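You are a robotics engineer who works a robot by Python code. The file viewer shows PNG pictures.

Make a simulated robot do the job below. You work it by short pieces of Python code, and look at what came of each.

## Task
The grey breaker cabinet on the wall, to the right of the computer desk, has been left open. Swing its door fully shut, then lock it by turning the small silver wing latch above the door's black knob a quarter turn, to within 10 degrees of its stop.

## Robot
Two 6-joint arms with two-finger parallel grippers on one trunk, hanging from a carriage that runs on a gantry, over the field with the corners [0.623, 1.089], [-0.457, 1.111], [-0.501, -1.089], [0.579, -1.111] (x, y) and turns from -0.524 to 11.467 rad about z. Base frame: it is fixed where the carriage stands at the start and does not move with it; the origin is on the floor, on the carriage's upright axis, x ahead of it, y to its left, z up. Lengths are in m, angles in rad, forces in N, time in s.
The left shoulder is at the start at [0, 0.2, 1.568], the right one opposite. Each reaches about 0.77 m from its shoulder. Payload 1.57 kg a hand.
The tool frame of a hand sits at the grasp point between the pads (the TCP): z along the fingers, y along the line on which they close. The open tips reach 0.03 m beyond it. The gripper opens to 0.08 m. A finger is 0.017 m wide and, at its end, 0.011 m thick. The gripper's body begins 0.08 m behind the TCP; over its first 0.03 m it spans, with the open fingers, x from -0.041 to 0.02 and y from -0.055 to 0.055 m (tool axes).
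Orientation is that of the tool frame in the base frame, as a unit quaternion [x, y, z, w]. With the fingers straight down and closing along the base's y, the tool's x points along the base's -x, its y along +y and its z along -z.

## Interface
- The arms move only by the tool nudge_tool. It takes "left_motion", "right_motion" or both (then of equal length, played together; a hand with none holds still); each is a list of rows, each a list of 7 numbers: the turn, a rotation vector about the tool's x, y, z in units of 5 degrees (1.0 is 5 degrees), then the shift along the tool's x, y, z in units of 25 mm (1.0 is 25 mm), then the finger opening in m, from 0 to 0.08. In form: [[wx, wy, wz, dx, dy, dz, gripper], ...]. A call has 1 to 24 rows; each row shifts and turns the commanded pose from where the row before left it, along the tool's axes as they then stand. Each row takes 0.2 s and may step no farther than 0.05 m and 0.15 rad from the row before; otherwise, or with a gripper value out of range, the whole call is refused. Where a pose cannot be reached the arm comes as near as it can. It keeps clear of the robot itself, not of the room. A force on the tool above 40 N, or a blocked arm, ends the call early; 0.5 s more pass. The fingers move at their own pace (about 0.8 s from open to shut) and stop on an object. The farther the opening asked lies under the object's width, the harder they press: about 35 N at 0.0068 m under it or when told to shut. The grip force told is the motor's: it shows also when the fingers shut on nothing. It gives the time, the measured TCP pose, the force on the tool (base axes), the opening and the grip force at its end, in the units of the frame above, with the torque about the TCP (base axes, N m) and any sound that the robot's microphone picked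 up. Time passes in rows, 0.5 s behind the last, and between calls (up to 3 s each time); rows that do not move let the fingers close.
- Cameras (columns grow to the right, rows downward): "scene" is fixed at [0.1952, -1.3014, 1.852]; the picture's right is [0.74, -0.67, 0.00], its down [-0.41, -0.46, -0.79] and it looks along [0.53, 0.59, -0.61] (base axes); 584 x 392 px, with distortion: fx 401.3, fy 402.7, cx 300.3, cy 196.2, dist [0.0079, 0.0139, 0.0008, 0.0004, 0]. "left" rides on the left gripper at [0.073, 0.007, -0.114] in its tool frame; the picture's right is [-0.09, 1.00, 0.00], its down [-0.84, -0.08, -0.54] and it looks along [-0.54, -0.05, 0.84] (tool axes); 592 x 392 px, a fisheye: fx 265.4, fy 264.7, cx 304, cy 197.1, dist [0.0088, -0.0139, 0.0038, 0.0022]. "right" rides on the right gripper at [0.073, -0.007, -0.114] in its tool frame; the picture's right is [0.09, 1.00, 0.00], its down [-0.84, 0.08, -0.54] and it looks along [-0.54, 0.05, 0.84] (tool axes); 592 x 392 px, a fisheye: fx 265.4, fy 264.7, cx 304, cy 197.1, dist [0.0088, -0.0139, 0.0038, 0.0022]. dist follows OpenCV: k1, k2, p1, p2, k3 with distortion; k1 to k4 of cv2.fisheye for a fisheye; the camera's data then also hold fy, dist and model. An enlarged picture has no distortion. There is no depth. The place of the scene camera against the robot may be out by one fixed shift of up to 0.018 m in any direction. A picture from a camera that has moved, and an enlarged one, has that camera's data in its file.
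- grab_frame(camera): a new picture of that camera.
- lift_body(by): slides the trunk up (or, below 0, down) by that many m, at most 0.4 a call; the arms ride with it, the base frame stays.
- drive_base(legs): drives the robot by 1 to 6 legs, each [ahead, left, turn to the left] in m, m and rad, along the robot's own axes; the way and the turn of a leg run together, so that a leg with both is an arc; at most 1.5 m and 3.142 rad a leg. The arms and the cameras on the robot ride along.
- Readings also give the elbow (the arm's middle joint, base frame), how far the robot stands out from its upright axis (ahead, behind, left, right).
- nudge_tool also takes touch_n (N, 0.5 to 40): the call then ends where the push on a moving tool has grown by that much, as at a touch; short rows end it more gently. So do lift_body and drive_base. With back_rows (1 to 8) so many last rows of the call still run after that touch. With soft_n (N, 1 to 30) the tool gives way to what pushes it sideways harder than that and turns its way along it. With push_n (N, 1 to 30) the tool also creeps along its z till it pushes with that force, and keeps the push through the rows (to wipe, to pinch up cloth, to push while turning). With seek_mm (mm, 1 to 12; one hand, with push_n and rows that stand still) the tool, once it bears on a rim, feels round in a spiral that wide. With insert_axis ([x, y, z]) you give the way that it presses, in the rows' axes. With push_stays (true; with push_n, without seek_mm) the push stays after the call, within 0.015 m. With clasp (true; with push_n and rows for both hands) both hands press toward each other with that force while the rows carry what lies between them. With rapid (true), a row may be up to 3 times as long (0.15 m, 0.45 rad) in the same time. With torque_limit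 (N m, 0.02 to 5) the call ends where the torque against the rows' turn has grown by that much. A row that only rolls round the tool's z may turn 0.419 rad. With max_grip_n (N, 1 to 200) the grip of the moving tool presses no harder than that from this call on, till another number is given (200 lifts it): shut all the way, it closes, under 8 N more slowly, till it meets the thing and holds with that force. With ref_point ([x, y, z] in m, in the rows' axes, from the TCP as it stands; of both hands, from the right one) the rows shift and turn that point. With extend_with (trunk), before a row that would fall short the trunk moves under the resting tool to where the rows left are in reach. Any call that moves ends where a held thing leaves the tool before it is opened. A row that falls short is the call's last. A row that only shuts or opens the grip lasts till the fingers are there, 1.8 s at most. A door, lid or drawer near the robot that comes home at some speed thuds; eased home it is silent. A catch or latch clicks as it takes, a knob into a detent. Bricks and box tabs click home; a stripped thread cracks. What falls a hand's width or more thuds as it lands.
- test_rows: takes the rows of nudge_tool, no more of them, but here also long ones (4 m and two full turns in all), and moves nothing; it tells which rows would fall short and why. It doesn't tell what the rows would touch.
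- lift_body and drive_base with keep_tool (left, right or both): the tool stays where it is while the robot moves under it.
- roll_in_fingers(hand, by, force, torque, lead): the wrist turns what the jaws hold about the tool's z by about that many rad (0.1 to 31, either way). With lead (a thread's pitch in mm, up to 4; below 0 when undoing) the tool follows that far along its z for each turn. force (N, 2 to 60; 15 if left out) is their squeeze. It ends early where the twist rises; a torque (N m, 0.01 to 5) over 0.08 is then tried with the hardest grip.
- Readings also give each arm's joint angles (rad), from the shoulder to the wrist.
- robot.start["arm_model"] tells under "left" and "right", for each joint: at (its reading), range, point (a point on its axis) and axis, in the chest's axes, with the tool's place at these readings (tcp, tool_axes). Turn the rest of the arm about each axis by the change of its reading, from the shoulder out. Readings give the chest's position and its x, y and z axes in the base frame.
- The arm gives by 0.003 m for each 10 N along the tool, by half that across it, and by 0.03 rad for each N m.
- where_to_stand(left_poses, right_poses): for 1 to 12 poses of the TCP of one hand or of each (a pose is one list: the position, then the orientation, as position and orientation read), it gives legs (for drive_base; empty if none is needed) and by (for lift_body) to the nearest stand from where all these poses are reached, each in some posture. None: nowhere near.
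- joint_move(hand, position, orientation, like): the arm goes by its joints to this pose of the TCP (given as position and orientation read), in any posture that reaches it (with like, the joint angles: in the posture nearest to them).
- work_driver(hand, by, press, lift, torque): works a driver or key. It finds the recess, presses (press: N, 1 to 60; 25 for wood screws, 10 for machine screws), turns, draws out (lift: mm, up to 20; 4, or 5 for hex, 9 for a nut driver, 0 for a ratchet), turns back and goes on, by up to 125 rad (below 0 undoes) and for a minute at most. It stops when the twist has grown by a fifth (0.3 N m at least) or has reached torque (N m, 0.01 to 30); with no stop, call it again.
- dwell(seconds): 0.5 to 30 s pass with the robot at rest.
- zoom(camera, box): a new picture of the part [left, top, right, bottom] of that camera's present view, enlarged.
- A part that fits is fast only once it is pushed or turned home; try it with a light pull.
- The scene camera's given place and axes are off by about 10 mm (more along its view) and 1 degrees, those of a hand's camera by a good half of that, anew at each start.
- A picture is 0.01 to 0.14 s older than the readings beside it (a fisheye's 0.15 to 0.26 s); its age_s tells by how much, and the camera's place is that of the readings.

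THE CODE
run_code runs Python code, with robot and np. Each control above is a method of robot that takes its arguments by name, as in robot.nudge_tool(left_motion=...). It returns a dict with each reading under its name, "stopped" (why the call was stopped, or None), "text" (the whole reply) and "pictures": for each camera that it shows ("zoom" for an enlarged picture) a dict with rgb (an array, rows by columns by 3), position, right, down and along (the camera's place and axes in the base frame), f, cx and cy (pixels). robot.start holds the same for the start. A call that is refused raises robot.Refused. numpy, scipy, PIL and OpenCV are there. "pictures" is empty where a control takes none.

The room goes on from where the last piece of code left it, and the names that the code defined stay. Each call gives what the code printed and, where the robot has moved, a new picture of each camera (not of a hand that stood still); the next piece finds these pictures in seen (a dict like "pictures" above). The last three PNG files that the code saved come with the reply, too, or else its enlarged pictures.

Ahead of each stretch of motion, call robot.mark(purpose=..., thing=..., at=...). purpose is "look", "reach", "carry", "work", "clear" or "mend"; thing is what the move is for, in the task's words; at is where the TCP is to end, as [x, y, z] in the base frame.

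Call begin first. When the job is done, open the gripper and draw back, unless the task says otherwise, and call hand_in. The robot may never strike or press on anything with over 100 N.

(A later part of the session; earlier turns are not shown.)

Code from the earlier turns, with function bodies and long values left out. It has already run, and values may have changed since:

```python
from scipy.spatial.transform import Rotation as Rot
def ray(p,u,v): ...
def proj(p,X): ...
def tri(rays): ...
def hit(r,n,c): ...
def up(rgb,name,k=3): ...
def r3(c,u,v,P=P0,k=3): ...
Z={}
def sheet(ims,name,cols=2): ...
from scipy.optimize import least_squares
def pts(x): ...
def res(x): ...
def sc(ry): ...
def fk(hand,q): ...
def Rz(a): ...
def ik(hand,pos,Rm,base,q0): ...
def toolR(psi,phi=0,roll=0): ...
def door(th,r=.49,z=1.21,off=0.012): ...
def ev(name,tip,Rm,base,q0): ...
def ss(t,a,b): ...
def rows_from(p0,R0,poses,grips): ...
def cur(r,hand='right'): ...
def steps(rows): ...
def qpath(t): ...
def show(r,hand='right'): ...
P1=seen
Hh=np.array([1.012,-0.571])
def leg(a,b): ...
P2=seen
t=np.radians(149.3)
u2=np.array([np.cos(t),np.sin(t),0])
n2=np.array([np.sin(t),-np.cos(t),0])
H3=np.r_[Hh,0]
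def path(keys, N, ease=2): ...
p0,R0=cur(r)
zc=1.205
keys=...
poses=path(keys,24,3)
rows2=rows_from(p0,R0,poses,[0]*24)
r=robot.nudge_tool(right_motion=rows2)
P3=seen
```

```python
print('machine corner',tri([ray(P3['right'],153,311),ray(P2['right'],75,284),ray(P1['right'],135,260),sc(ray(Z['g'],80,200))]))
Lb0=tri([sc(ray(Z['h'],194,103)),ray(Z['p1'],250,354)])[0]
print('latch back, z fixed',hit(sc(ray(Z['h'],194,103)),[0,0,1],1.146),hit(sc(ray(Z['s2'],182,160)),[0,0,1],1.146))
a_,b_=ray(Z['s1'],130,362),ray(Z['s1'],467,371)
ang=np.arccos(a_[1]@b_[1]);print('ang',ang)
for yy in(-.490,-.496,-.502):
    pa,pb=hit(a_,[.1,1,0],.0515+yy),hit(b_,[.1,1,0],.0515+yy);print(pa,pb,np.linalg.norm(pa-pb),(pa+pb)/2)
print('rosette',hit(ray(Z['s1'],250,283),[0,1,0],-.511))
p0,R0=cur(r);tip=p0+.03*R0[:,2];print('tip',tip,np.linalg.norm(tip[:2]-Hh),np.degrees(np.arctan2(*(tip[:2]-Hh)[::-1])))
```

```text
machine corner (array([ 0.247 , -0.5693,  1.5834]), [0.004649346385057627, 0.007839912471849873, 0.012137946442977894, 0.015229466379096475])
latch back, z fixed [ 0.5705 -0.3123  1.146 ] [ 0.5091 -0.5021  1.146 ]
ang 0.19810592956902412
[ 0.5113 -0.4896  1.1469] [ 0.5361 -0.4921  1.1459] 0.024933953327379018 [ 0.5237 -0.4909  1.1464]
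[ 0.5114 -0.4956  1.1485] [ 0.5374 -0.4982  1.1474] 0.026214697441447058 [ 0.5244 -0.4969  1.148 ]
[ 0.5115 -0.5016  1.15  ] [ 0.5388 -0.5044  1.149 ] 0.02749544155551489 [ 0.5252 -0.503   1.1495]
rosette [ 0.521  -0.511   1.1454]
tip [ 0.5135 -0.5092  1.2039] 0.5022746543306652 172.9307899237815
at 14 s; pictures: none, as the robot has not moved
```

```python
Hh=np.array([1.012,-0.564])
b0=np.array([*r['chest position'][:2],r['robot x, y, heading'][2]])
rel=Rz(-b0[2])@(tip-[b0[0],b0[1],0])
st=[b0]
for th,h in[(195,-.38),(217,-.31),(238,-.06),(256,.28)]:
    b=door(th,.50,zc,.008)-Rz(h)@rel;st.append(np.array([b[0],b[1],h]))
legs=[leg(st[i],st[i+1]) for i in range(len(st)-1)];print(np.array(st),np.array(legs))
def along(a,L,t):
    th=L[2]*t
    V=np.eye(2) if abs(th)<1e-6 else np.array([[np.sin(th),-(1-np.cos(th))],[1-np.cos(th),np.sin(th)]])/th
    return np.r_[a[:2]+Rz(a[2])[:2,:2]@V@(np.array(L[:2])*t),a[2]+th]
for a,L in zip(st,legs):
    for t in(.25,.5,.75,1):
        b=along(a,L,t);W=lambda v:(Rz(b[2])@np.array(v))[:2]+b[:2]
        T=W(rel);print(np.round(b,2),'r %.3f th %.0f'%(np.linalg.norm(T-Hh),np.degrees(np.arctan2(*(T-Hh)[::-1]))%360),'backR',np.round(W([-.094,-.263,0]),2),'backL',np.round(W([-.094,.263,0]),2),'LH',np.round(W([.46,.275,0]),2))
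B=[*st[-1],1.568];q=np.array(r['right_joint angles'])
q=ev(263,door(263,.5,zc,.008),toolR(-38,-8),B,q)
q=ev(270,door(270,.5,zc,.004),toolR(-22,-10),B,q)
q=ev('mid',np.array([.96,-1.068,1.18]),toolR(-12,-5),B,q)
q=ev('prelatch',np.array([.95,-1.07,1.146]),toolR(0),B,q)
q=ev('latch',np.array([1.005,-1.07,1.146]),toolR(0),B,q)
```

```text
[[ 0.3865  0.0298 -0.348 ]
 [ 0.4172 -0.1429 -0.38  ]
 [ 0.4604 -0.3247 -0.31  ]
 [ 0.4654 -0.5031 -0.06  ]
 [ 0.4638 -0.6857  0.28  ]] [[ 0.0902 -0.1505 -0.032 ]
 [ 0.1022 -0.1565  0.07  ]
 [ 0.0377 -0.1748  0.25  ]
 [-0.0217 -0.1822  0.34  ]]
[ 0.39 -0.01 -0.36] r 0.495 th 179 backR [ 0.21 -0.23] backL [0.4  0.27] LH [0.92 0.08]
[ 0.4  -0.06 -0.36] r 0.492 th 184 backR [ 0.22 -0.27] backL [0.41 0.22] LH [0.93 0.04]
[ 0.41 -0.1  -0.37] r 0.494 th 189 backR [ 0.23 -0.31] backL [0.42 0.18] LH [ 0.94 -0.01]
[ 0.42 -0.14 -0.38] r 0.500 th 194 backR [ 0.23 -0.35] backL [0.43 0.14] LH [ 0.95 -0.06]
[ 0.43 -0.19 -0.36] r 0.494 th 200 backR [ 0.25 -0.4 ] backL [0.43 0.09] LH [ 0.95 -0.09]
[ 0.44 -0.23 -0.34] r 0.493 th 205 backR [ 0.26 -0.45] backL [0.44 0.05] LH [ 0.96 -0.13]
[ 0.45 -0.28 -0.33] r 0.494 th 211 backR [ 0.27 -0.5 ] backL [ 0.44 -0.  ] LH [ 0.97 -0.17]
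[ 0.46 -0.32 -0.31] r 0.500 th 216 backR [ 0.29 -0.55] backL [ 0.45 -0.05] LH [ 0.98 -0.2 ]
[ 0.46 -0.37 -0.25] r 0.498 th 221 backR [ 0.3 -0.6] backL [ 0.43 -0.09] LH [ 0.97 -0.22]
[ 0.46 -0.41 -0.18] r 0.497 th 227 backR [ 0.32 -0.66] backL [ 0.41 -0.14] LH [ 0.96 -0.23]
[ 0.46 -0.46 -0.12] r 0.498 th 232 backR [ 0.33 -0.71] backL [ 0.4  -0.19] LH [ 0.95 -0.24]
[ 0.47 -0.5  -0.06] r 0.500 th 237 backR [ 0.36 -0.76] backL [ 0.39 -0.23] LH [ 0.94 -0.26]
[ 0.46 -0.55  0.03] r 0.500 th 242 backR [ 0.37 -0.81] backL [ 0.36 -0.29] LH [ 0.91 -0.26]
[ 0.46 -0.59  0.11] r 0.501 th 246 backR [ 0.39 -0.87] backL [ 0.33 -0.34] LH [ 0.88 -0.27]
[ 0.46 -0.64  0.2 ] r 0.500 th 251 backR [ 0.42 -0.92] backL [ 0.32 -0.4 ] LH [ 0.86 -0.28]
[ 0.46 -0.69  0.28] r 0.500 th 255 backR [ 0.45 -0.96] backL [ 0.3  -0.46] LH [ 0.83 -0.29]
263 q [ 0.4  -0.08  1.39  0.97  0.68 -0.93] err 0.000 el [ 0.53 -0.88  1.26] S [ 0.52 -0.88] SL [ 0.41 -0.49] LH [ 0.81 -0.38]
270 q [ 0.63  0.09  1.14  0.08  0.51 -0.07] err 0.000 el [ 0.58 -0.9   1.27] S [ 0.52 -0.88] SL [ 0.41 -0.49] LH [ 0.81 -0.38]
mid q [ 0.9  -0.03  1.28 -0.82  0.58  0.77] err 0.000 el [ 0.54 -0.89  1.26] S [ 0.52 -0.88] SL [ 0.41 -0.49] LH [ 0.81 -0.38]
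prelatch q [ 1.11  0.08  1.09 -1.23  0.9   1.05] err 0.000 el [ 0.56 -0.92  1.27] S [ 0.52 -0.88] SL [ 0.41 -0.49] LH [ 0.81 -0.38]
latch q [ 0.97  0.25  0.85 -1.07  0.82  0.9 ] err 0.000 el [ 0.6  -0.95  1.28] S [ 0.52 -0.88] SL [ 0.41 -0.49] LH [ 0.81 -0.38]
at 14 s; pictures: none, as the robot has not moved
```

```python
Tend=(Rz(st[-1][2])@(Rz(-b0[2])@(p0-[b0[0],b0[1],0])))+[st[-1][0],st[-1][1],0]
robot.mark(purpose='work',thing='breaker cabinet door',at=[float(v) for v in Tend])
r=robot.drive_base(legs=legs);print(r['text'])
```

```text
time: 39.8
left_position: [0.8115, -0.3745, 0.9995]
left_orientation: [-0.139, 0.99, 0.0, 0.002]
left_ft_force: [-0.1, 0.4, 0.0]
left_wrist_torque: [-0.02, -0.01, 0.02]
left_width: 0.0799
left_gripper_force: 0.1
left_joint angles: [0.0, 0.829, 0.0, 0.131, 0.0, -0.958, 0.0]
left_elbow: [0.6453, -0.4229, 1.3873]
right_position: [0.8656, -1.0196, 1.2008]
right_orientation: [0.311, 0.6, -0.335, 0.656]
right_ft_force: [0.7, 0.5, 1.3]
right_wrist_torque: [-0.04, 0.0, -0.03]
right_width: 0.0
right_gripper_force: 27.2
right_joint angles: [0.117, -0.122, 0.0, 1.487, 1.375, 1.14, -1.297]
right_elbow: [0.5133, -0.8744, 1.2651]
trunk travel left (down, up): [-0.567, 0.069]
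robot x, y, heading: [0.4623, -0.6831, 0.278]
stands out: [0.46, 0.094, 0.263, 0.468]
chest position: [0.4632, -0.6817, 1.5687]
chest axes: [[0.9615, 0.2747, 0.0], [-0.2747, 0.9615, 0.0001], [0.0, -0.0001, 1.0]]
at 40 s; pictures: scene, right, left
```

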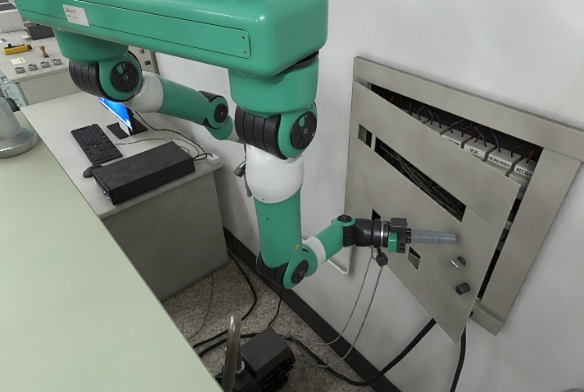

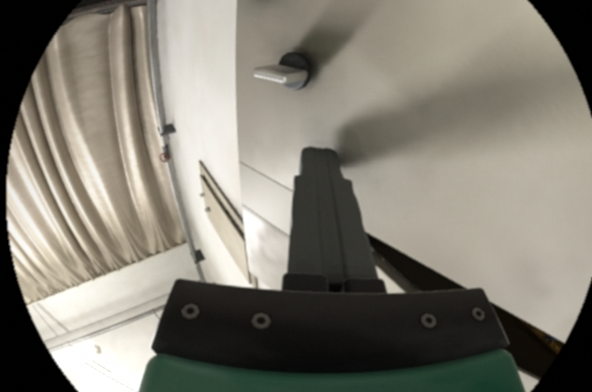

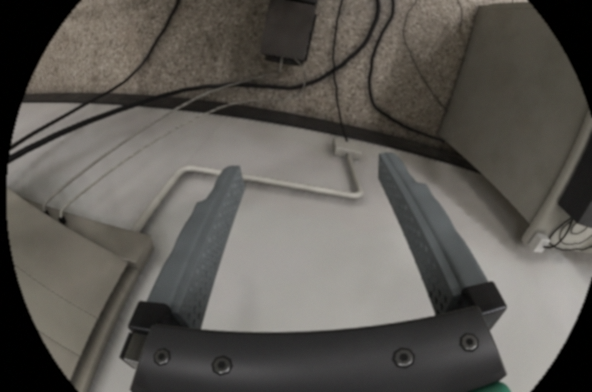

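```python
P4=seen
Z['t1']=robot.zoom(camera='right',box=[245,35,325,115])['pictures']['zoom']
Z['t2']=robot.zoom(camera='scene',box=[435,250,495,300])['pictures']['zoom']
sheet([Z[k]['rgb'] for k in ('t1','t2')],'sh.png')
p0,R0=cur(r);tip=p0+.03*R0[:,2];print(tip)
psi0=np.degrees(np.arctan2(R0[1,2],R0[0,2]))
keys=[(tip,psi0,-5,0),(door(260,.501,zc,.008),-43,-7,0),(door(265,.501,zc,.007),-29,-9,0),(door(269,.501,zc,.005),-20,-10,0),(door(272.5,.501,zc,.005),-20,-10,0)]
poses=path(keys,20,1.5);rows3=rows_from(p0,R0,poses,[0]*20);print(steps(rows3),poses[-1][0])
tt=robot.test_rows(right_motion=rows3)['text'];print(tt)
if 'every row' in tt:
    robot.mark(purpose='work',thing='breaker cabinet door',at=[float(v) for v in door(270,.501,zc,.005)-.03*toolR(-20,-10)[:,2]])
    r=robot.nudge_tool(right_motion=rows3,touch_n=7);print(r['text'])
    p0,R0=cur(r);print('tip',p0+.03*R0[:,2])
```

```text
592 592 [(592, 592, 3), (391, 584, 3)]
[ 0.883  -1.0439  1.2034]
(array([0.005, 0.007, 0.007, 0.007, 0.007, 0.007, 0.007, 0.007, 0.007,
       0.007, 0.007, 0.007, 0.007, 0.007, 0.007, 0.008, 0.008, 0.008,
       0.008, 0.005]), array([0.029, 0.043, 0.043, 0.043, 0.043, 0.043, 0.044, 0.044, 0.043,
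       0.041, 0.038, 0.042, 0.043, 0.038, 0.025, 0.006, 0.   , 0.   ,
       0.   , 0.   ])) [ 1.0011 -1.0546  1.1998]
every row is in reach
time: 45.7
left_position: [0.8114, -0.3747, 0.9994]
left_orientation: [-0.139, 0.99, 0.0, 0.002]
left_ft_force: [-0.2, -0.6, -0.2]
left_wrist_torque: [-0.02, 0.01, -0.01]
left_width: 0.0799
left_gripper_force: 0.0
left_joint angles: [0.0, 0.829, 0.0, 0.131, 0.0, -0.958, 0.0]
left_elbow: [0.642, -0.4232, 1.3892]
right_position: [0.9831, -1.0553, 1.2004]
right_orientation: [0.109, 0.634, -0.134, 0.754]
right_ft_force: [-1.1, -0.3, 0.4]
right_wrist_torque: [-0.02, 0.02, -0.01]
right_width: 0.0
right_gripper_force: 27.9
right_joint angles: [0.668, 0.112, 0.0, 1.126, -0.087, 0.508, 0.079]
right_elbow: [0.5828, -0.8993, 1.2708]
right joints allow a turn about the tool's z of: [2.793, -2.967]
trunk travel left (down, up): [-0.567, 0.069]
robot x, y, heading: [0.4624, -0.683, 0.278]
stands out: [0.46, 0.094, 0.263, 0.528]
chest position: [0.4632, -0.6818, 1.5686]
chest axes: [[0.9615, 0.2747, -0.0002], [-0.2747, 0.9615, 0.0], [0.0002, 0.0001, 1.0]]
heard: click
stopped in row 19 (right hand): the force on the tool changed by as much as was asked; the commanded pose now lies on the row's line, as far along as the tool got
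tip [ 1.0109 -1.0653  1.2056]
at 46 s; pictures: scene, right, sh.png
```

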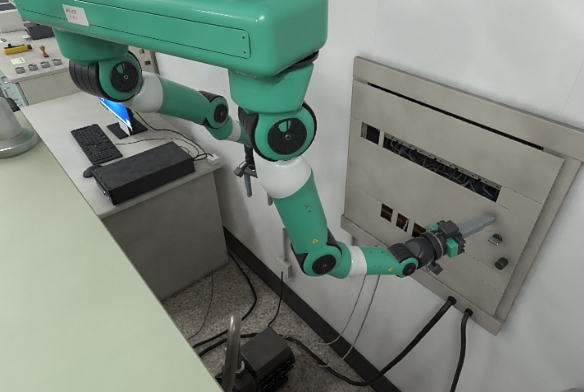

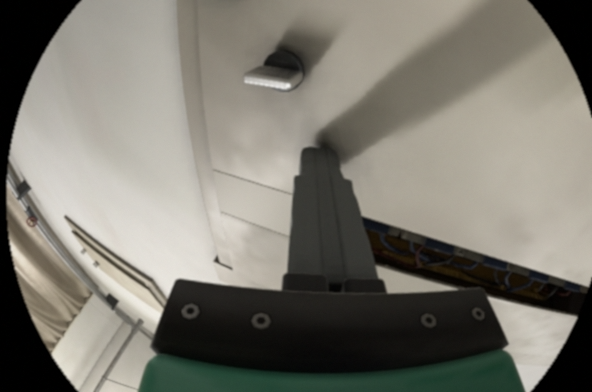

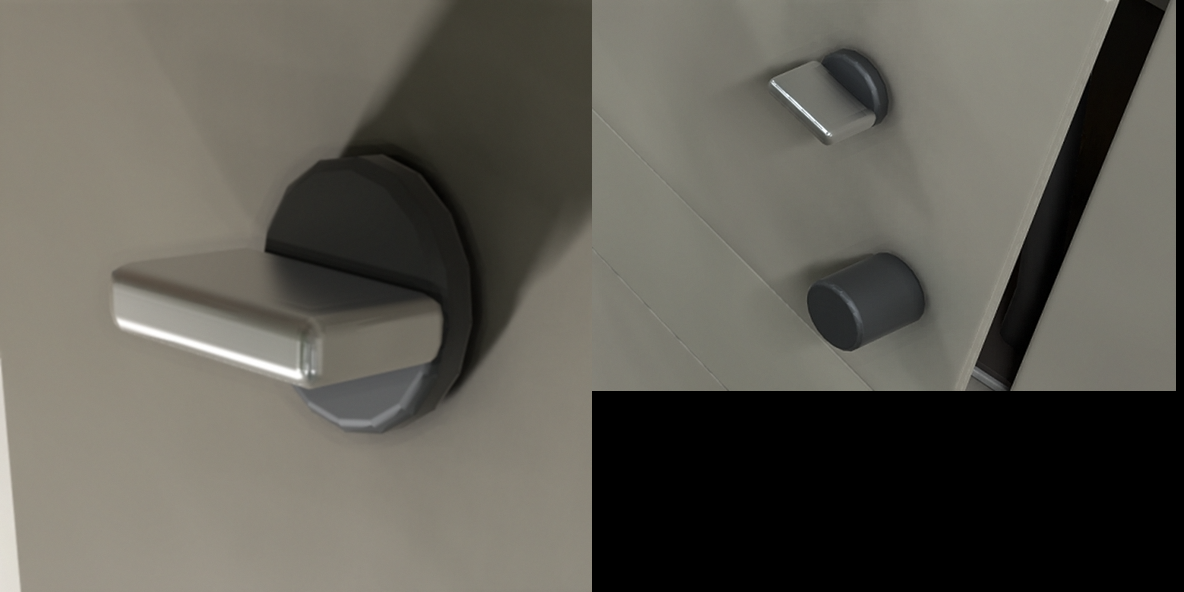

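```python
P5=seen
Z['u1']=robot.zoom(camera='right',box=[235,30,315,110])['pictures']['zoom']
Z['u2']=robot.zoom(camera='scene',box=[470,225,530,275])['pictures']['zoom']
Z['u3']=robot.zoom(camera='scene',box=[450,250,570,340])['pictures']['zoom']
Z['u4']=robot.zoom(camera='scene',box=[494,120,584,190])['pictures']['zoom']
sheet([Z[k]['rgb'] for k in ('u1','u2','u3','u4')],'sh.png')
```

```text
592 592 [(592, 592, 3), (391, 584, 3), (391, 584, 3), (391, 584, 3)]
at 46 s; pictures: sh.png
```

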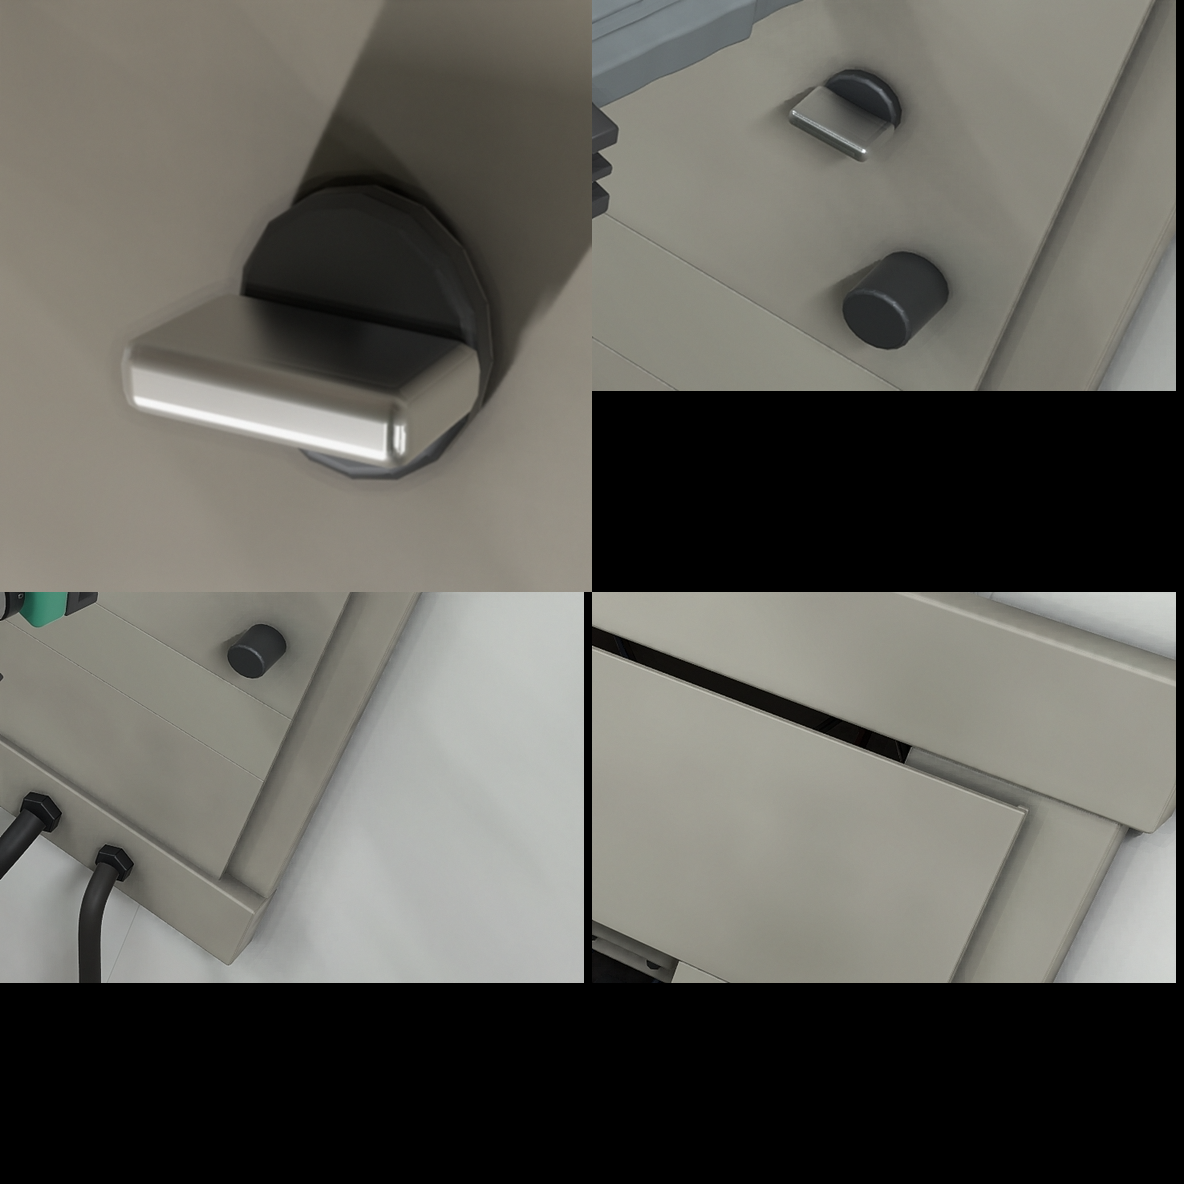

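```python
a_,b_=ray(Z['u1'],124,374),ray(Z['u1'],399,434)
for xx in(.988,.992,.996,1.0):
    pa,pb=hit(a_,[1,0,0],xx),hit(b_,[1,0,0],xx);print(xx,pa,pb,'len %.4f'%np.linalg.norm(pa-pb),(pa+pb)/2,'tilt',np.degrees(np.arctan2(pb[2]-pa[2],pb[1]-pa[1])))
print('tri -y end',tri([a_,sc(ray(Z['u2'],862-592,157))]),'+y end',tri([b_,sc(ray(Z['u2'],790-592,117))]))
print('rosette',hit(ray(Z['u1'],358,337),[1,0,0],1.011))
print('door TR',hit(sc(ray(Z['u4'],1022-592,812-592)),[0,0,1],1.4),'BR',hit(sc(ray(Z['u3'],221,877-592)),[0,0,1],.889))
print('top edge',hit(sc(ray(Z['u4'],0,648-592)),[0,0,1],1.4),hit(sc(ray(P5['scene'],353,83)),[0,0,1],1.4))
print(np.degrees(Rot.from_matrix(toolR(-20,-10).T@R0).as_rotvec()))
```

```text
0.988 [ 0.988  -1.0903  1.145 ] [ 0.988  -1.0679  1.1447] len 0.0224 [ 0.988  -1.0791  1.1449] tilt -0.9147653612646796
0.992 [ 0.992  -1.0928  1.1465] [ 0.992  -1.0695  1.1461] len 0.0233 [ 0.992  -1.0812  1.1463] tilt -0.9147653612648531
0.996 [ 0.996  -1.0953  1.148 ] [ 0.996  -1.0712  1.1476] len 0.0242 [ 0.996  -1.0833  1.1478] tilt -0.9147653612644788
1.0 [ 1.     -1.0979  1.1495] [ 1.     -1.0728  1.1491] len 0.0251 [ 1.     -1.0853  1.1493] tilt -0.9147653612651546
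tri -y end (array([ 0.9942, -1.0919,  1.1484]), [0.0023868505478949072, 0.0023868505478951323]) +y end (array([ 0.9948, -1.0684,  1.1482]), [0.0025096858313767402, 0.0025096858313769046])
rosette [ 1.011  -1.0815  1.146 ]
door TR [ 1.0318 -1.1349  1.4   ] BR [ 1.0285 -1.1396  0.889 ]
top edge [ 1.0321 -0.9696  1.4   ] [ 1.0131 -0.5804  1.4   ]
[-0.1652  0.0616 -0.2932]
at 46 s; pictures: none, as the robot has not moved
```

```python
p0,R0=cur(r);tip=p0+.03*R0[:,2]
LY,LZ=-1.0815,1.146
keys=[(tip,-20,-10,0),([.985,-1.064,1.203],-17,-9,-10),([.966,-1.068,1.188],-11,-6,-38),([.963,-1.077,1.160],-4,-2,-70),([.972,LY,LZ],0,0,-90)]
N=17;poses=path(keys,N,2);rows4=rows_from(p0,R0,poses,np.clip(np.linspace(-.008,.06,N),0,.03));print(steps(rows4))
tt=robot.test_rows(right_motion=rows4)['text'];print(tt)
if 'every row' in tt:
    robot.mark(purpose='reach',thing='silver wing latch',at=[.978,LY,LZ])
    r=robot.nudge_tool(right_motion=rows4);print(r['text'])
    p0,R0=cur(r);print('tip',p0+.03*R0[:,2],np.degrees(Rot.from_matrix(toolR(0,0,-90).T@R0).as_rotvec()))
    Z['v1']=robot.zoom(camera='right',box=[250,70,390,210])['pictures']['zoom']
    Z['v2']=robot.zoom(camera='scene',box=[460,215,535,275])['pictures']['zoom']
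    sheet([Z[k]['rgb'] for k in ('v1','v2')],'sh.png')
```

```text
(array([0.009, 0.015, 0.007, 0.006, 0.005, 0.005, 0.004, 0.004, 0.005,
       0.005, 0.006, 0.005, 0.005, 0.004, 0.005, 0.005, 0.003]), array([0.043, 0.098, 0.098, 0.098, 0.098, 0.098, 0.099, 0.099, 0.099,
       0.1  , 0.1  , 0.1  , 0.1  , 0.1  , 0.1  , 0.1  , 0.05 ]))
every row is in reach
time: 49.8
left_position: [0.8115, -0.3746, 0.9995]
left_orientation: [-0.139, 0.99, 0.0, 0.002]
left_ft_force: [0.7, 0.1, -0.7]
left_wrist_torque: [0.03, -0.02, 0.01]
left_width: 0.0799
left_gripper_force: 0.0
left_joint angles: [0.0, 0.829, 0.0, 0.131, 0.0, -0.958, 0.0]
left_elbow: [0.6459, -0.4236, 1.3871]
right_position: [0.9435, -1.08, 1.1468]
right_orientation: [-0.499, 0.499, -0.5, 0.502]
right_ft_force: [-0.3, -0.5, 0.3]
right_wrist_torque: [0.01, -0.03, 0.0]
right_width: 0.03
right_gripper_force: 0.0
right_joint angles: [1.08, 0.188, 0.0, 0.942, -1.18, 0.892, -0.576]
right_elbow: [0.5783, -0.9397, 1.2755]
right joints allow a turn about the tool's z of: [3.491, -2.443]
trunk travel left (down, up): [-0.567, 0.069]
robot x, y, heading: [0.4623, -0.683, 0.278]
stands out: [0.46, 0.094, 0.263, 0.572]
chest position: [0.4632, -0.6817, 1.5687]
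chest axes: [[0.9616, 0.2746, 0.0], [-0.2746, 0.9616, 0.0], [0.0, 0.0, 1.0]]
tip [ 0.9735 -1.0799  1.1469] [ 0.2292 -0.1146  0.1146]
592 592 [(592, 592, 3), (391, 584, 3)]
at 50 s; pictures: scene, right, sh.png
```

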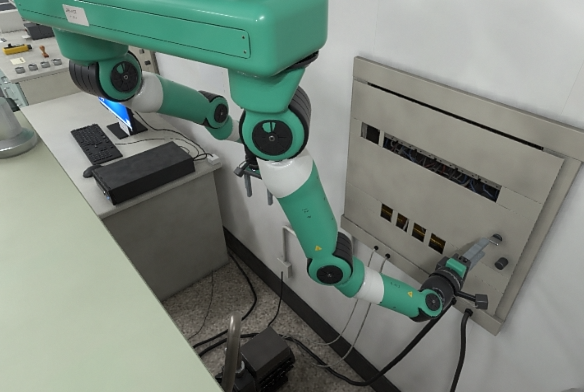

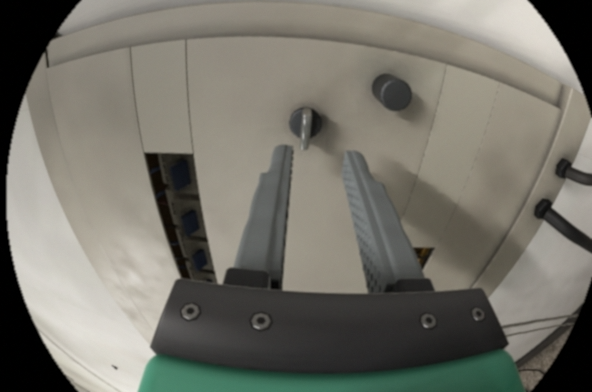

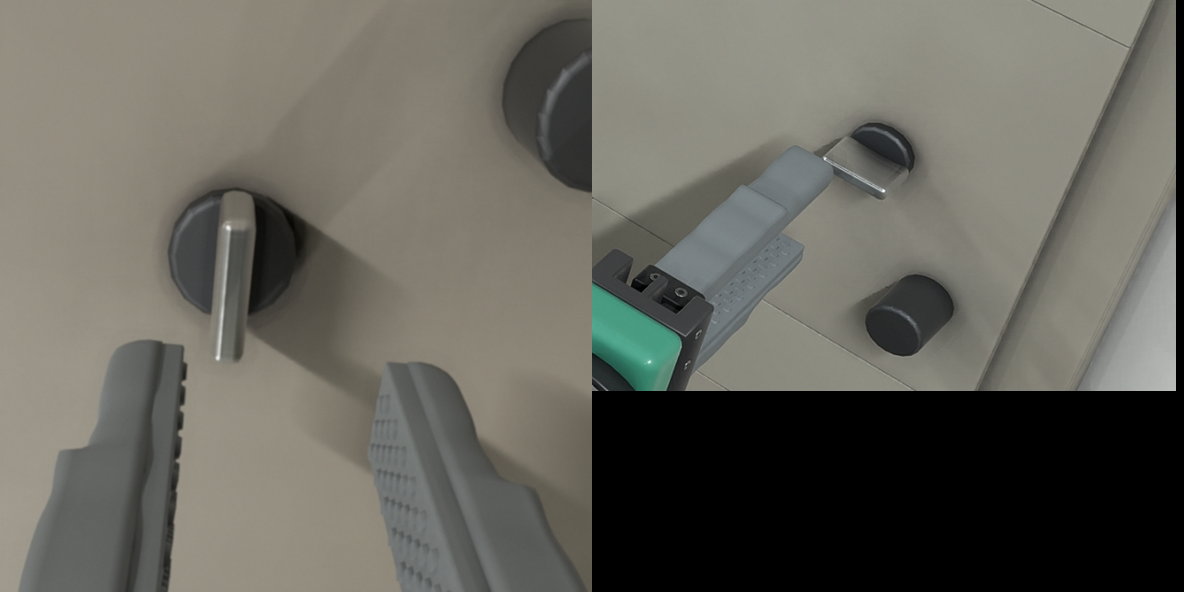

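```python
for sy in(-1,1):
    for sx in(1,-1):
        print(sy,sx,proj(Z['v1'],p0+R0@[sx*.006,sy*.015,.03]))
for nm,uv in[('upper near',(186,346)),('lower near',(388,363)),('lower far',(370,440))]:
    X=hit(ray(Z['v1'],*uv),R0[:,2],R0[:,2]@p0+.03);print(nm,R0.T@(X-p0))
e1,e2=ray(Z['v1'],234,223),ray(Z['v1'],227,361)
print(tri([e1,a_]),tri([e2,b_]))
for xx in(.990,.993,.996):
    pa,pb=hit(e1,[1,0,0],xx),hit(e2,[1,0,0],xx);print(xx,pa,pb,np.linalg.norm(pa-pb),(pa+pb)/2)
print('rosette',hit(ray(Z['v1'],232,256),[1,0,0],1.011),tri([ray(Z['v1'],232,256),ray(Z['u1'],358,337)]))
```

```text
-1 1 [126.24  403.329]
-1 -1 [123.5218 470.6734]
1 1 [316.934  418.8826]
1 -1 [306.7147 484.9929]
upper near [ 0.0163 -0.0064  0.03  ]
lower near [0.0163 0.0245 0.03  ]
lower far [0.0031 0.0239 0.03  ]
(array([ 1.0084, -1.1043,  1.1496]), [0.0031740831668960355, 0.003174083166896086]) (array([ 1.0089, -1.0778,  1.1488]), [0.003675066707142247, 0.0036750667071425206])
0.99 [ 0.99   -1.1106  1.1472] [ 0.99   -1.0875  1.1463] 0.023166802388921662 [ 0.99   -1.0991  1.1468]
0.993 [ 0.993  -1.1098  1.1472] [ 0.993  -1.0862  1.1462] 0.023603362735446602 [ 0.993  -1.098   1.1467]
0.996 [ 0.996  -1.109   1.1471] [ 0.996  -1.085   1.1461] 0.024039923081971313 [ 0.996  -1.097   1.1466]
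rosette [ 1.011  -1.099   1.1464] (array([ 1.0307, -1.0915,  1.1489]), [0.003399519265110708, 0.003399519265110731])
at 50 s; pictures: none, as the robot has not moved
```

```python
def toolpose(p):
    # tool pose from the camera's given pose
    C=np.c_[p['right'],p['down'],p['along']];return C
p6,R6=p0.copy(),R0.copy()
Cc=R6.T@toolpose(Z['v1']);pc=R6.T@(Z['v1']['position']-p6);print(pc)
def corr(p,uv,x):
    o_,d_=ray(p,*uv);Rt=toolpose(p)@np.linalg.inv(Cc)
    return o_+Rt@x[:3],Rt@Rot.from_rotvec(x[3:6]).apply(np.linalg.inv(Rt)@d_)
def e(ry,X,sig): return list(np.cross(np.array(X)-ry[0],ry[1])/sig)
def res2(x):
    W=x[6:9];hl=x[9];hw=x[10];r_=[]
    A_,B_=W+[0,-hl,0],W+[0,hl,0]
    r_+=e(corr(Z['u1'],(124,374),x),A_,.0006)+e(corr(Z['u1'],(399,434),x),B_,.0006)
    r_+=e(corr(Z['v1'],(234,223),x),A_,.0006)+e(corr(Z['v1'],(227,361),x),B_,.0006)
    Ro=np.array([x[11],W[1],W[2]])
    r_+=e(corr(Z['u1'],(358,337),x),Ro,.001)+e(corr(Z['v1'],(232,256),x),Ro,.001)
    for uv,X in[((186,346),[hw,-.015,.03]),((388,363),[hw,.015,.03]),((370,440),[-hw,.015,.03])]:
        r_+=e(corr(Z['v1'],uv,x),p6+R6@X,.0006)
    r_+=list(x[:3]/.007)+list(x[3:6]/.01)+[(hw-.007)/.002,(x[11]-1.011)/.003]
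    return r_
o=least_squares(res2,[0,0,0,0,0,0,.993,-1.089,1.155,.012,.007,1.011]);xc=o.x;print(xc,o.cost)
print('tip now',p6+.03*R6[:,2])
# cross-check with the scene camera: wing against the fingertips
for nm,uv,xx in[('wing -y top',(883-592,194),xc[6]),('wing +y top',(824-592,156),xc[6]),('lower finger -y corner',(803-592,247),.9735),('upper finger',(832-592,166),.9735)]:
    print(nm,hit(sc(ray(Z['v2'],*uv)),[1,0,0],xx))
```

```text
[ 0.0736 -0.0059 -0.1128]
[-0.0086 -0.0084 -0.0001  0.0023 -0.0045  0.0063  0.9893 -1.0898  1.1559
  0.0117  0.0067  1.0093] 3.457234253138618
tip now [ 0.9735 -1.0799  1.1469]
wing -y top [ 0.9893 -1.0916  1.1554]
wing +y top [ 0.9893 -1.0678  1.1578]
lower finger -y corner [ 0.9735 -1.0768  1.1273]
upper finger [ 0.9735 -1.0761  1.169 ]
at 50 s; pictures: none, as the robot has not moved
```

```python
LY,LZ=-1.0897,1.156
p0,R0=cur(r);tip=p0+.03*R0[:,2]
keys=[(tip,0,0,-90),([.984,LY+.002,LZ-.002],0,0,-90),([.994,LY,LZ],0,0,-90),([1.0055,LY,LZ],0,0,-90)]
N=7;poses=path(keys,N,2);rows5=rows_from(p0,R0,poses,[.03,.03,.03,.028,.024,.02,.016])+[[0,0,0,0,0,0,0.0]];print(steps(rows5))
robot.mark(purpose='reach',thing='silver wing latch',at=[.9755,LY,LZ])
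r=robot.nudge_tool(right_motion=rows5);print(r['text'])
p0,R0=cur(r);print('tip',p0+.03*R0[:,2],np.degrees(Rot.from_matrix(toolR(0,0,-90).T@R0).as_rotvec()))
Z['w1']=robot.zoom(camera='right',box=[260,90,380,210])['pictures']['zoom']
Z['w2']=robot.zoom(camera='scene',box=[470,220,530,270])['pictures']['zoom']
sheet([Z[k]['rgb'] for k in ('w1','w2')],'sh.png')
```

```text
(array([0.003, 0.006, 0.006, 0.006, 0.006, 0.006, 0.003, 0.   ]), array([0.005, 0.   , 0.   , 0.   , 0.   , 0.   , 0.   , 0.   ]))
time: 52.2
left_position: [0.8115, -0.3746, 0.9995]
left_orientation: [-0.139, 0.99, 0.0, 0.002]
left_ft_force: [-0.2, 0.4, -0.9]
left_wrist_torque: [0.0, 0.0, -0.01]
left_width: 0.0799
left_gripper_force: 0.2
left_joint angles: [0.0, 0.829, 0.0, 0.131, 0.0, -0.958, 0.0]
left_elbow: [0.6459, -0.4236, 1.3871]
right_position: [0.9738, -1.0907, 1.1549]
right_orientation: [-0.5, 0.499, -0.5, 0.501]
right_ft_force: [-0.1, -0.5, -0.2]
right_wrist_torque: [0.01, 0.03, 0.0]
right_width: 0.0059
right_gripper_force: 34.9
right_joint angles: [1.031, 0.3, 0.0, 0.817, -1.134, 0.859, -0.616]
right_elbow: [0.605, -0.9589, 1.2846]
right joints allow a turn about the tool's z of: [3.491, -2.269]
trunk travel left (down, up): [-0.567, 0.069]
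robot x, y, heading: [0.4623, -0.683, 0.278]
stands out: [0.46, 0.094, 0.263, 0.591]
chest position: [0.4631, -0.6817, 1.5686]
chest axes: [[0.9616, 0.2746, -0.0001], [-0.2746, 0.9616, 0.0], [0.0001, 0.0, 1.0]]
tip [ 1.0038 -1.0906  1.155 ] [ 0.1146 -0.1146 -0.    ]
592 592 [(592, 592, 3), (391, 584, 3)]
at 52 s; pictures: scene, right, sh.png
```

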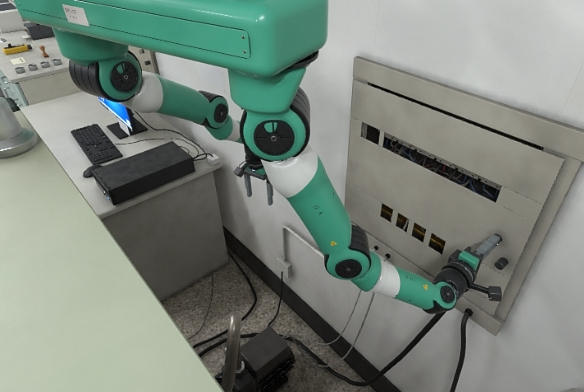

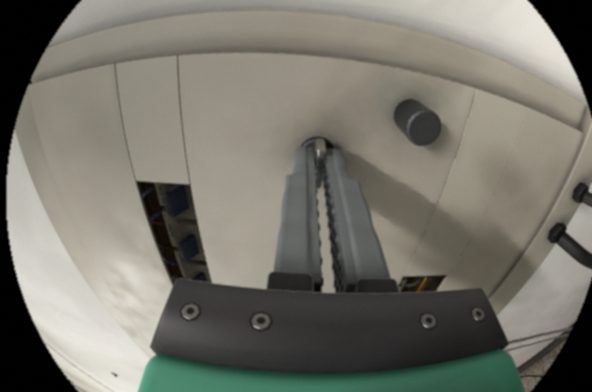

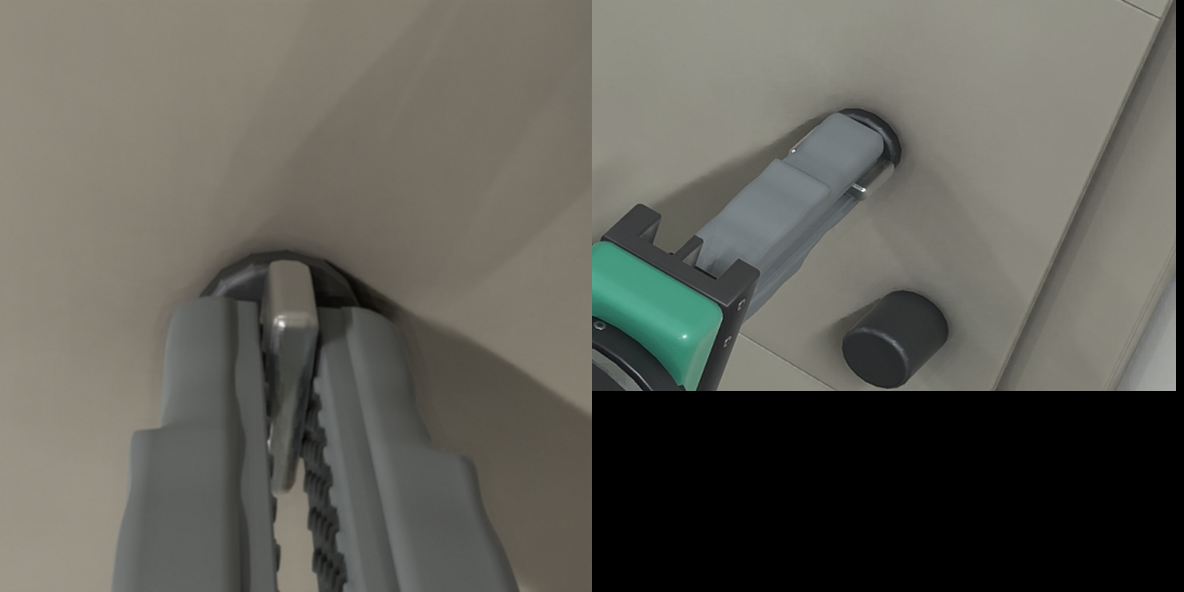

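```python
degs=[3,5,6.5,7,7,7,7,7,7,7,7,6,5,4,3,2,2,1.5];print(sum(degs))
robot.mark(purpose='work',thing='silver wing latch',at=[float(v) for v in p0])
r=robot.nudge_tool(right_motion=[[0,0,d/5,0,0,0,0.0] for d in degs],torque_limit=0.4);print(r['text'])
p0,R0=cur(r);print('tip',p0+.03*R0[:,2],np.degrees(Rot.from_matrix(toolR(0,0,-90).T@R0).as_rotvec()))
Z['x1']=robot.zoom(camera='right',box=[260,90,380,210])['pictures']['zoom']
Z['x2']=robot.zoom(camera='scene',box=[470,220,530,270])['pictures']['zoom']
sheet([Z[k]['rgb'] for k in ('x1','x2')],'sh.png')
```

```text
94.0
time: 56.2
left_position: [0.8115, -0.3744, 0.9996]
left_orientation: [-0.139, 0.99, 0.0, 0.002]
left_ft_force: [0.4, -0.5, -0.6]
left_wrist_torque: [0.01, 0.02, 0.0]
left_width: 0.0799
left_gripper_force: 0.0
left_joint angles: [0.0, 0.827, 0.0, 0.131, 0.0, -0.958, 0.0]
left_elbow: [0.6446, -0.4213, 1.3887]
right_position: [0.974, -1.0903, 1.1551]
right_orientation: [0.009, 0.707, -0.006, 0.707]
right_ft_force: [0.6, 0.3, 0.6]
right_wrist_torque: [-0.19, -0.06, -0.03]
right_width: 0.0058
right_gripper_force: 35.2
right_joint angles: [1.021, 0.284, 0.0, 0.845, -1.119, 0.827, 0.953]
right_elbow: [0.6019, -0.9513, 1.2848]
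right joints allow a turn about the tool's z of: [1.92, -3.84]
trunk travel left (down, up): [-0.567, 0.069]
robot x, y, heading: [0.4623, -0.683, 0.278]
stands out: [0.46, 0.094, 0.263, 0.556]
chest position: [0.4631, -0.6816, 1.5688]
chest axes: [[0.9616, 0.2746, 0.0], [-0.2746, 0.9616, 0.0001], [0.0001, -0.0001, 1.0]]
stopped in row 18 (right hand): the torque grew by the amount asked; the commanded pose is now the measured one
tip [ 1.004  -1.0909  1.1551] [ 0.9553  0.9553 90.2394]
592 592 [(592, 592, 3), (391, 584, 3)]
at 56 s; pictures: scene, right, sh.png
```

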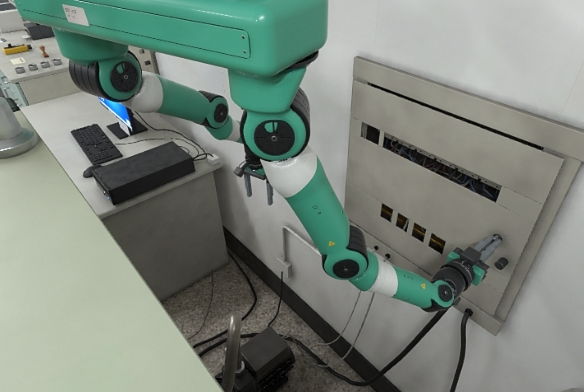

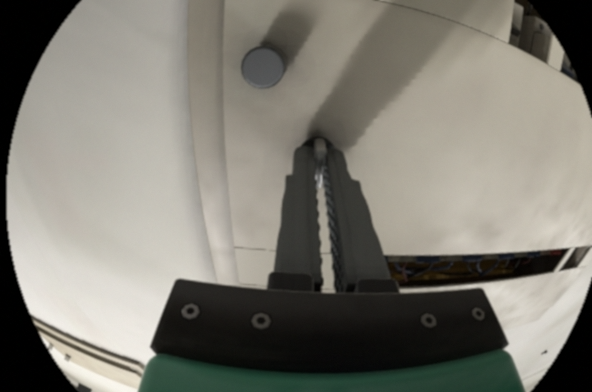

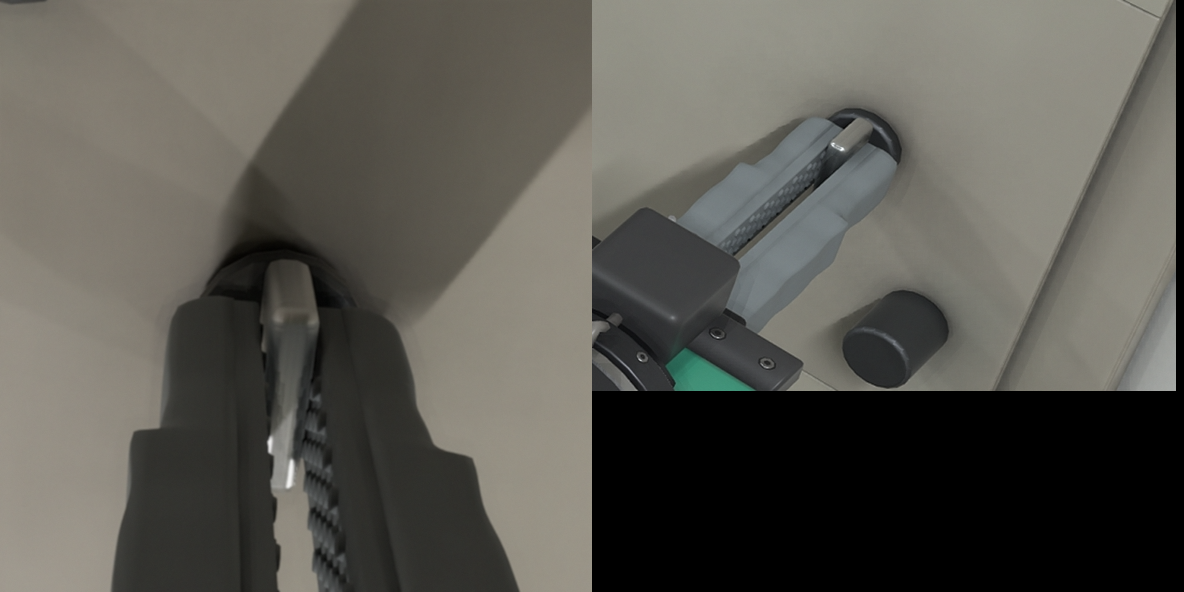

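```python
dz=[0,0,0,-.2,-.5,-.8,-.9,-.9,-.9,-.5,-.2];gs=[.02,.03,.04,.05,.06,.07,.08,.08,.08,.08,.08]
rows6=[[0,0,0,0,0,d,g] for d,g in zip(dz,gs)]
tt=robot.test_rows(right_motion=rows6)['text'];print(tt)
if 'every row' in tt:
    robot.mark(purpose='clear',thing='silver wing latch',at=[float(v) for v in p0+R0[:,2]*sum(dz)*.025])
    r=robot.nudge_tool(right_motion=rows6);print(r['text'])
    Z['y1']=robot.zoom(camera='right',box=[280,45,350,115])['pictures']['zoom']
    Z['y2']=robot.zoom(camera='scene',box=[470,225,530,275])['pictures']['zoom']
    Z['y3']=robot.zoom(camera='scene',box=[300,50,584,340])['pictures']['zoom']
    Z['y4']=robot.zoom(camera='scene',box=[494,120,584,190])['pictures']['zoom']
    sheet([Z[k]['rgb'] for k in ('y1','y2','y3','y4')],'sh.png')
```

```text
every row is in reach
time: 59.5
left_position: [0.8115, -0.3746, 0.9995]
left_orientation: [-0.139, 0.99, 0.0, 0.002]
left_ft_force: [-1.2, -0.3, 0.4]
left_wrist_torque: [0.03, 0.0, -0.01]
left_width: 0.0799
left_gripper_force: 0.0
left_joint angles: [0.0, 0.829, 0.0, 0.131, 0.0, -0.958, 0.0]
left_elbow: [0.6445, -0.4234, 1.3851]
right_position: [0.8516, -1.0901, 1.1557]
right_orientation: [0.003, 0.707, -0.003, 0.707]
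right_ft_force: [0.4, 0.3, -0.3]
right_wrist_torque: [0.03, 0.03, 0.0]
right_width: 0.0798
right_gripper_force: 0.0
right_joint angles: [1.377, -0.016, 0.0, 1.257, -1.401, 1.115, 1.203]
right_elbow: [0.5356, -0.9004, 1.2639]
right joints allow a turn about the tool's z of: [1.745, -4.189]
trunk travel left (down, up): [-0.567, 0.069]
robot x, y, heading: [0.4623, -0.683, 0.278]
stands out: [0.46, 0.094, 0.263, 0.557]
chest position: [0.4632, -0.6817, 1.5687]
chest axes: [[0.9616, 0.2746, 0.0], [-0.2746, 0.9616, 0.0], [0.0, 0.0, 1.0]]
592 592 [(592, 592, 3), (391, 584, 3), (391, 584, 3), (391, 584, 3)]
at 60 s; pictures: scene, right, sh.png
```

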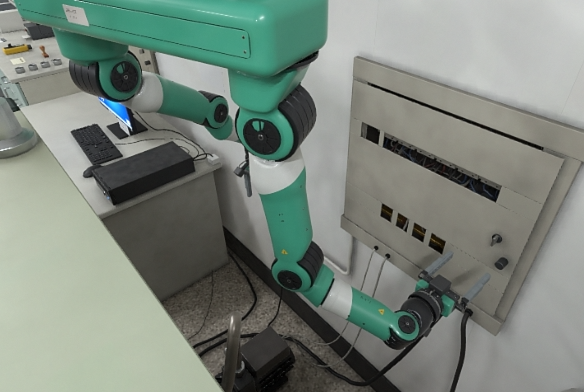

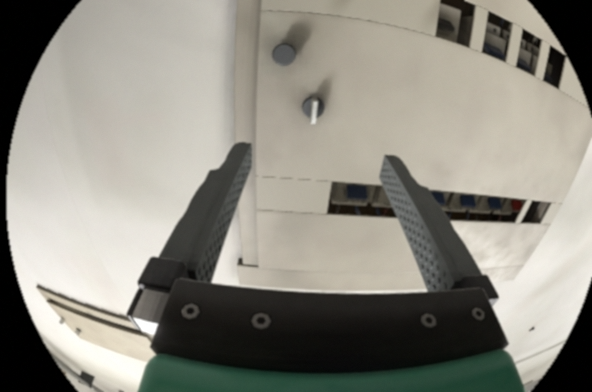

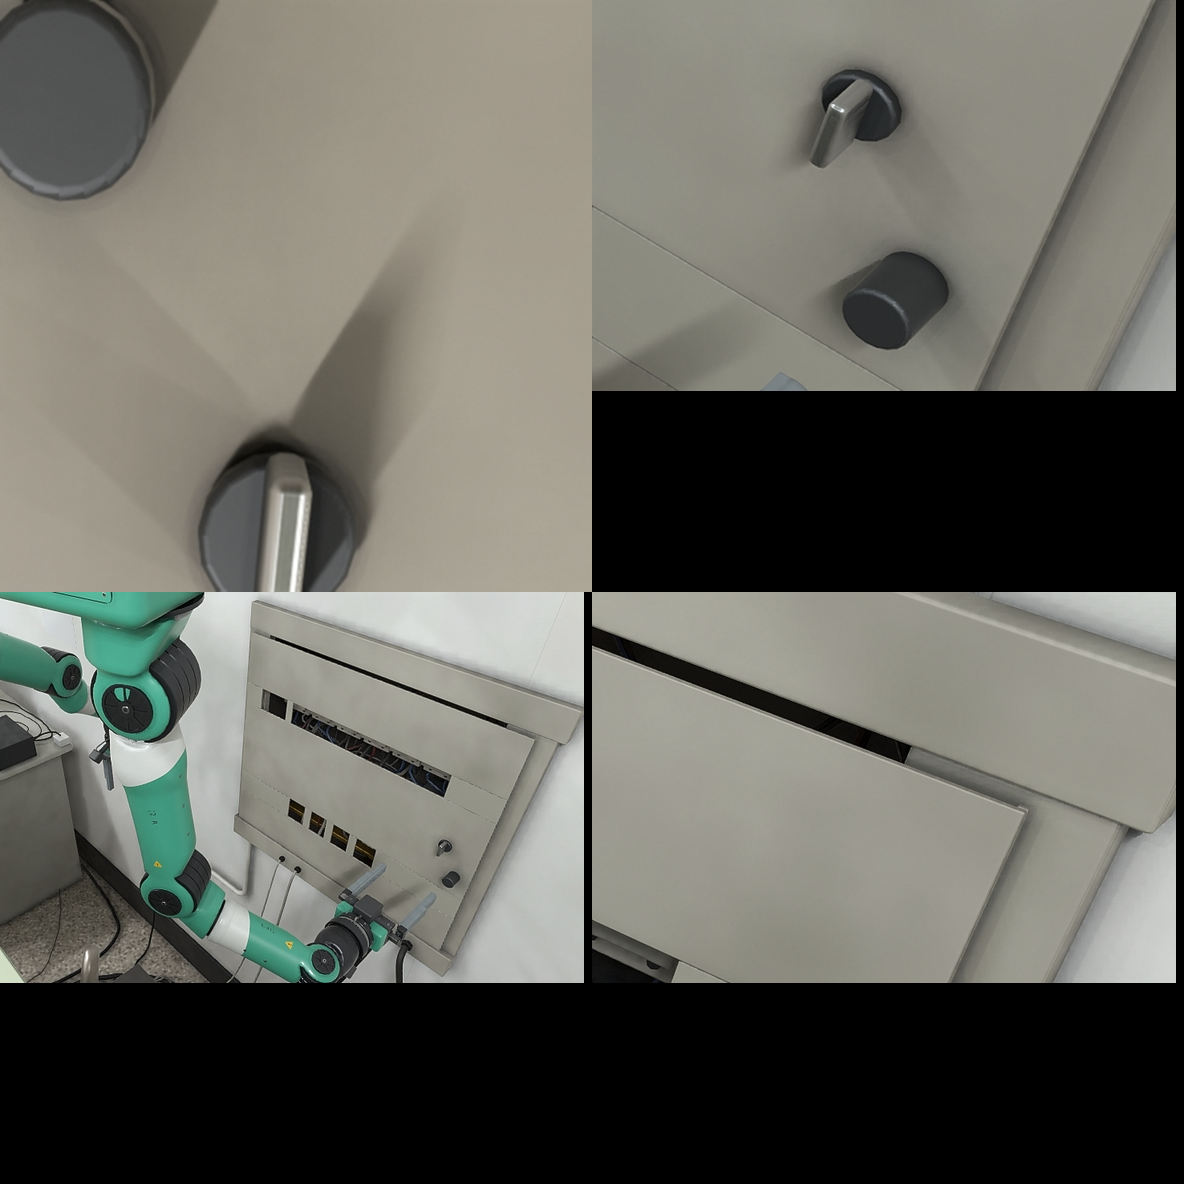

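```python
pa,pb=hit(corr(Z['y1'],(293,487),xc),[1,0,0],.99),hit(corr(Z['y1'],(283,590),xc),[1,0,0],.99);print('hand cam: off vertical',np.degrees(np.arctan2(pb[1]-pa[1],pb[2]-pa[2])))
pa,pb=hit(sc(ray(Z['y2'],818-592,163)),[1,0,0],.99),hit(sc(ray(Z['y2'],838-592,109)),[1,0,0],.99);print('scene: off vertical',np.degrees(np.arctan2(pb[1]-pa[1],pb[2]-pa[2])))
for uv in[(270,640-592),(400,690-592),(532,737-592)]: print(hit(sc(ray(Z['y3'],*uv)),[0,0,1],1.41))
```

```text
hand cam: off vertical 0.41333316404742443
scene: off vertical 0.7878017431922104
[ 1.0093 -0.635   1.41  ]
[ 1.0082 -0.9242  1.41  ]
[ 1.0178 -1.1333  1.41  ]
at 60 s; pictures: none, as the robot has not moved
```

Request:
hand_in()

```text
Handed in.
```

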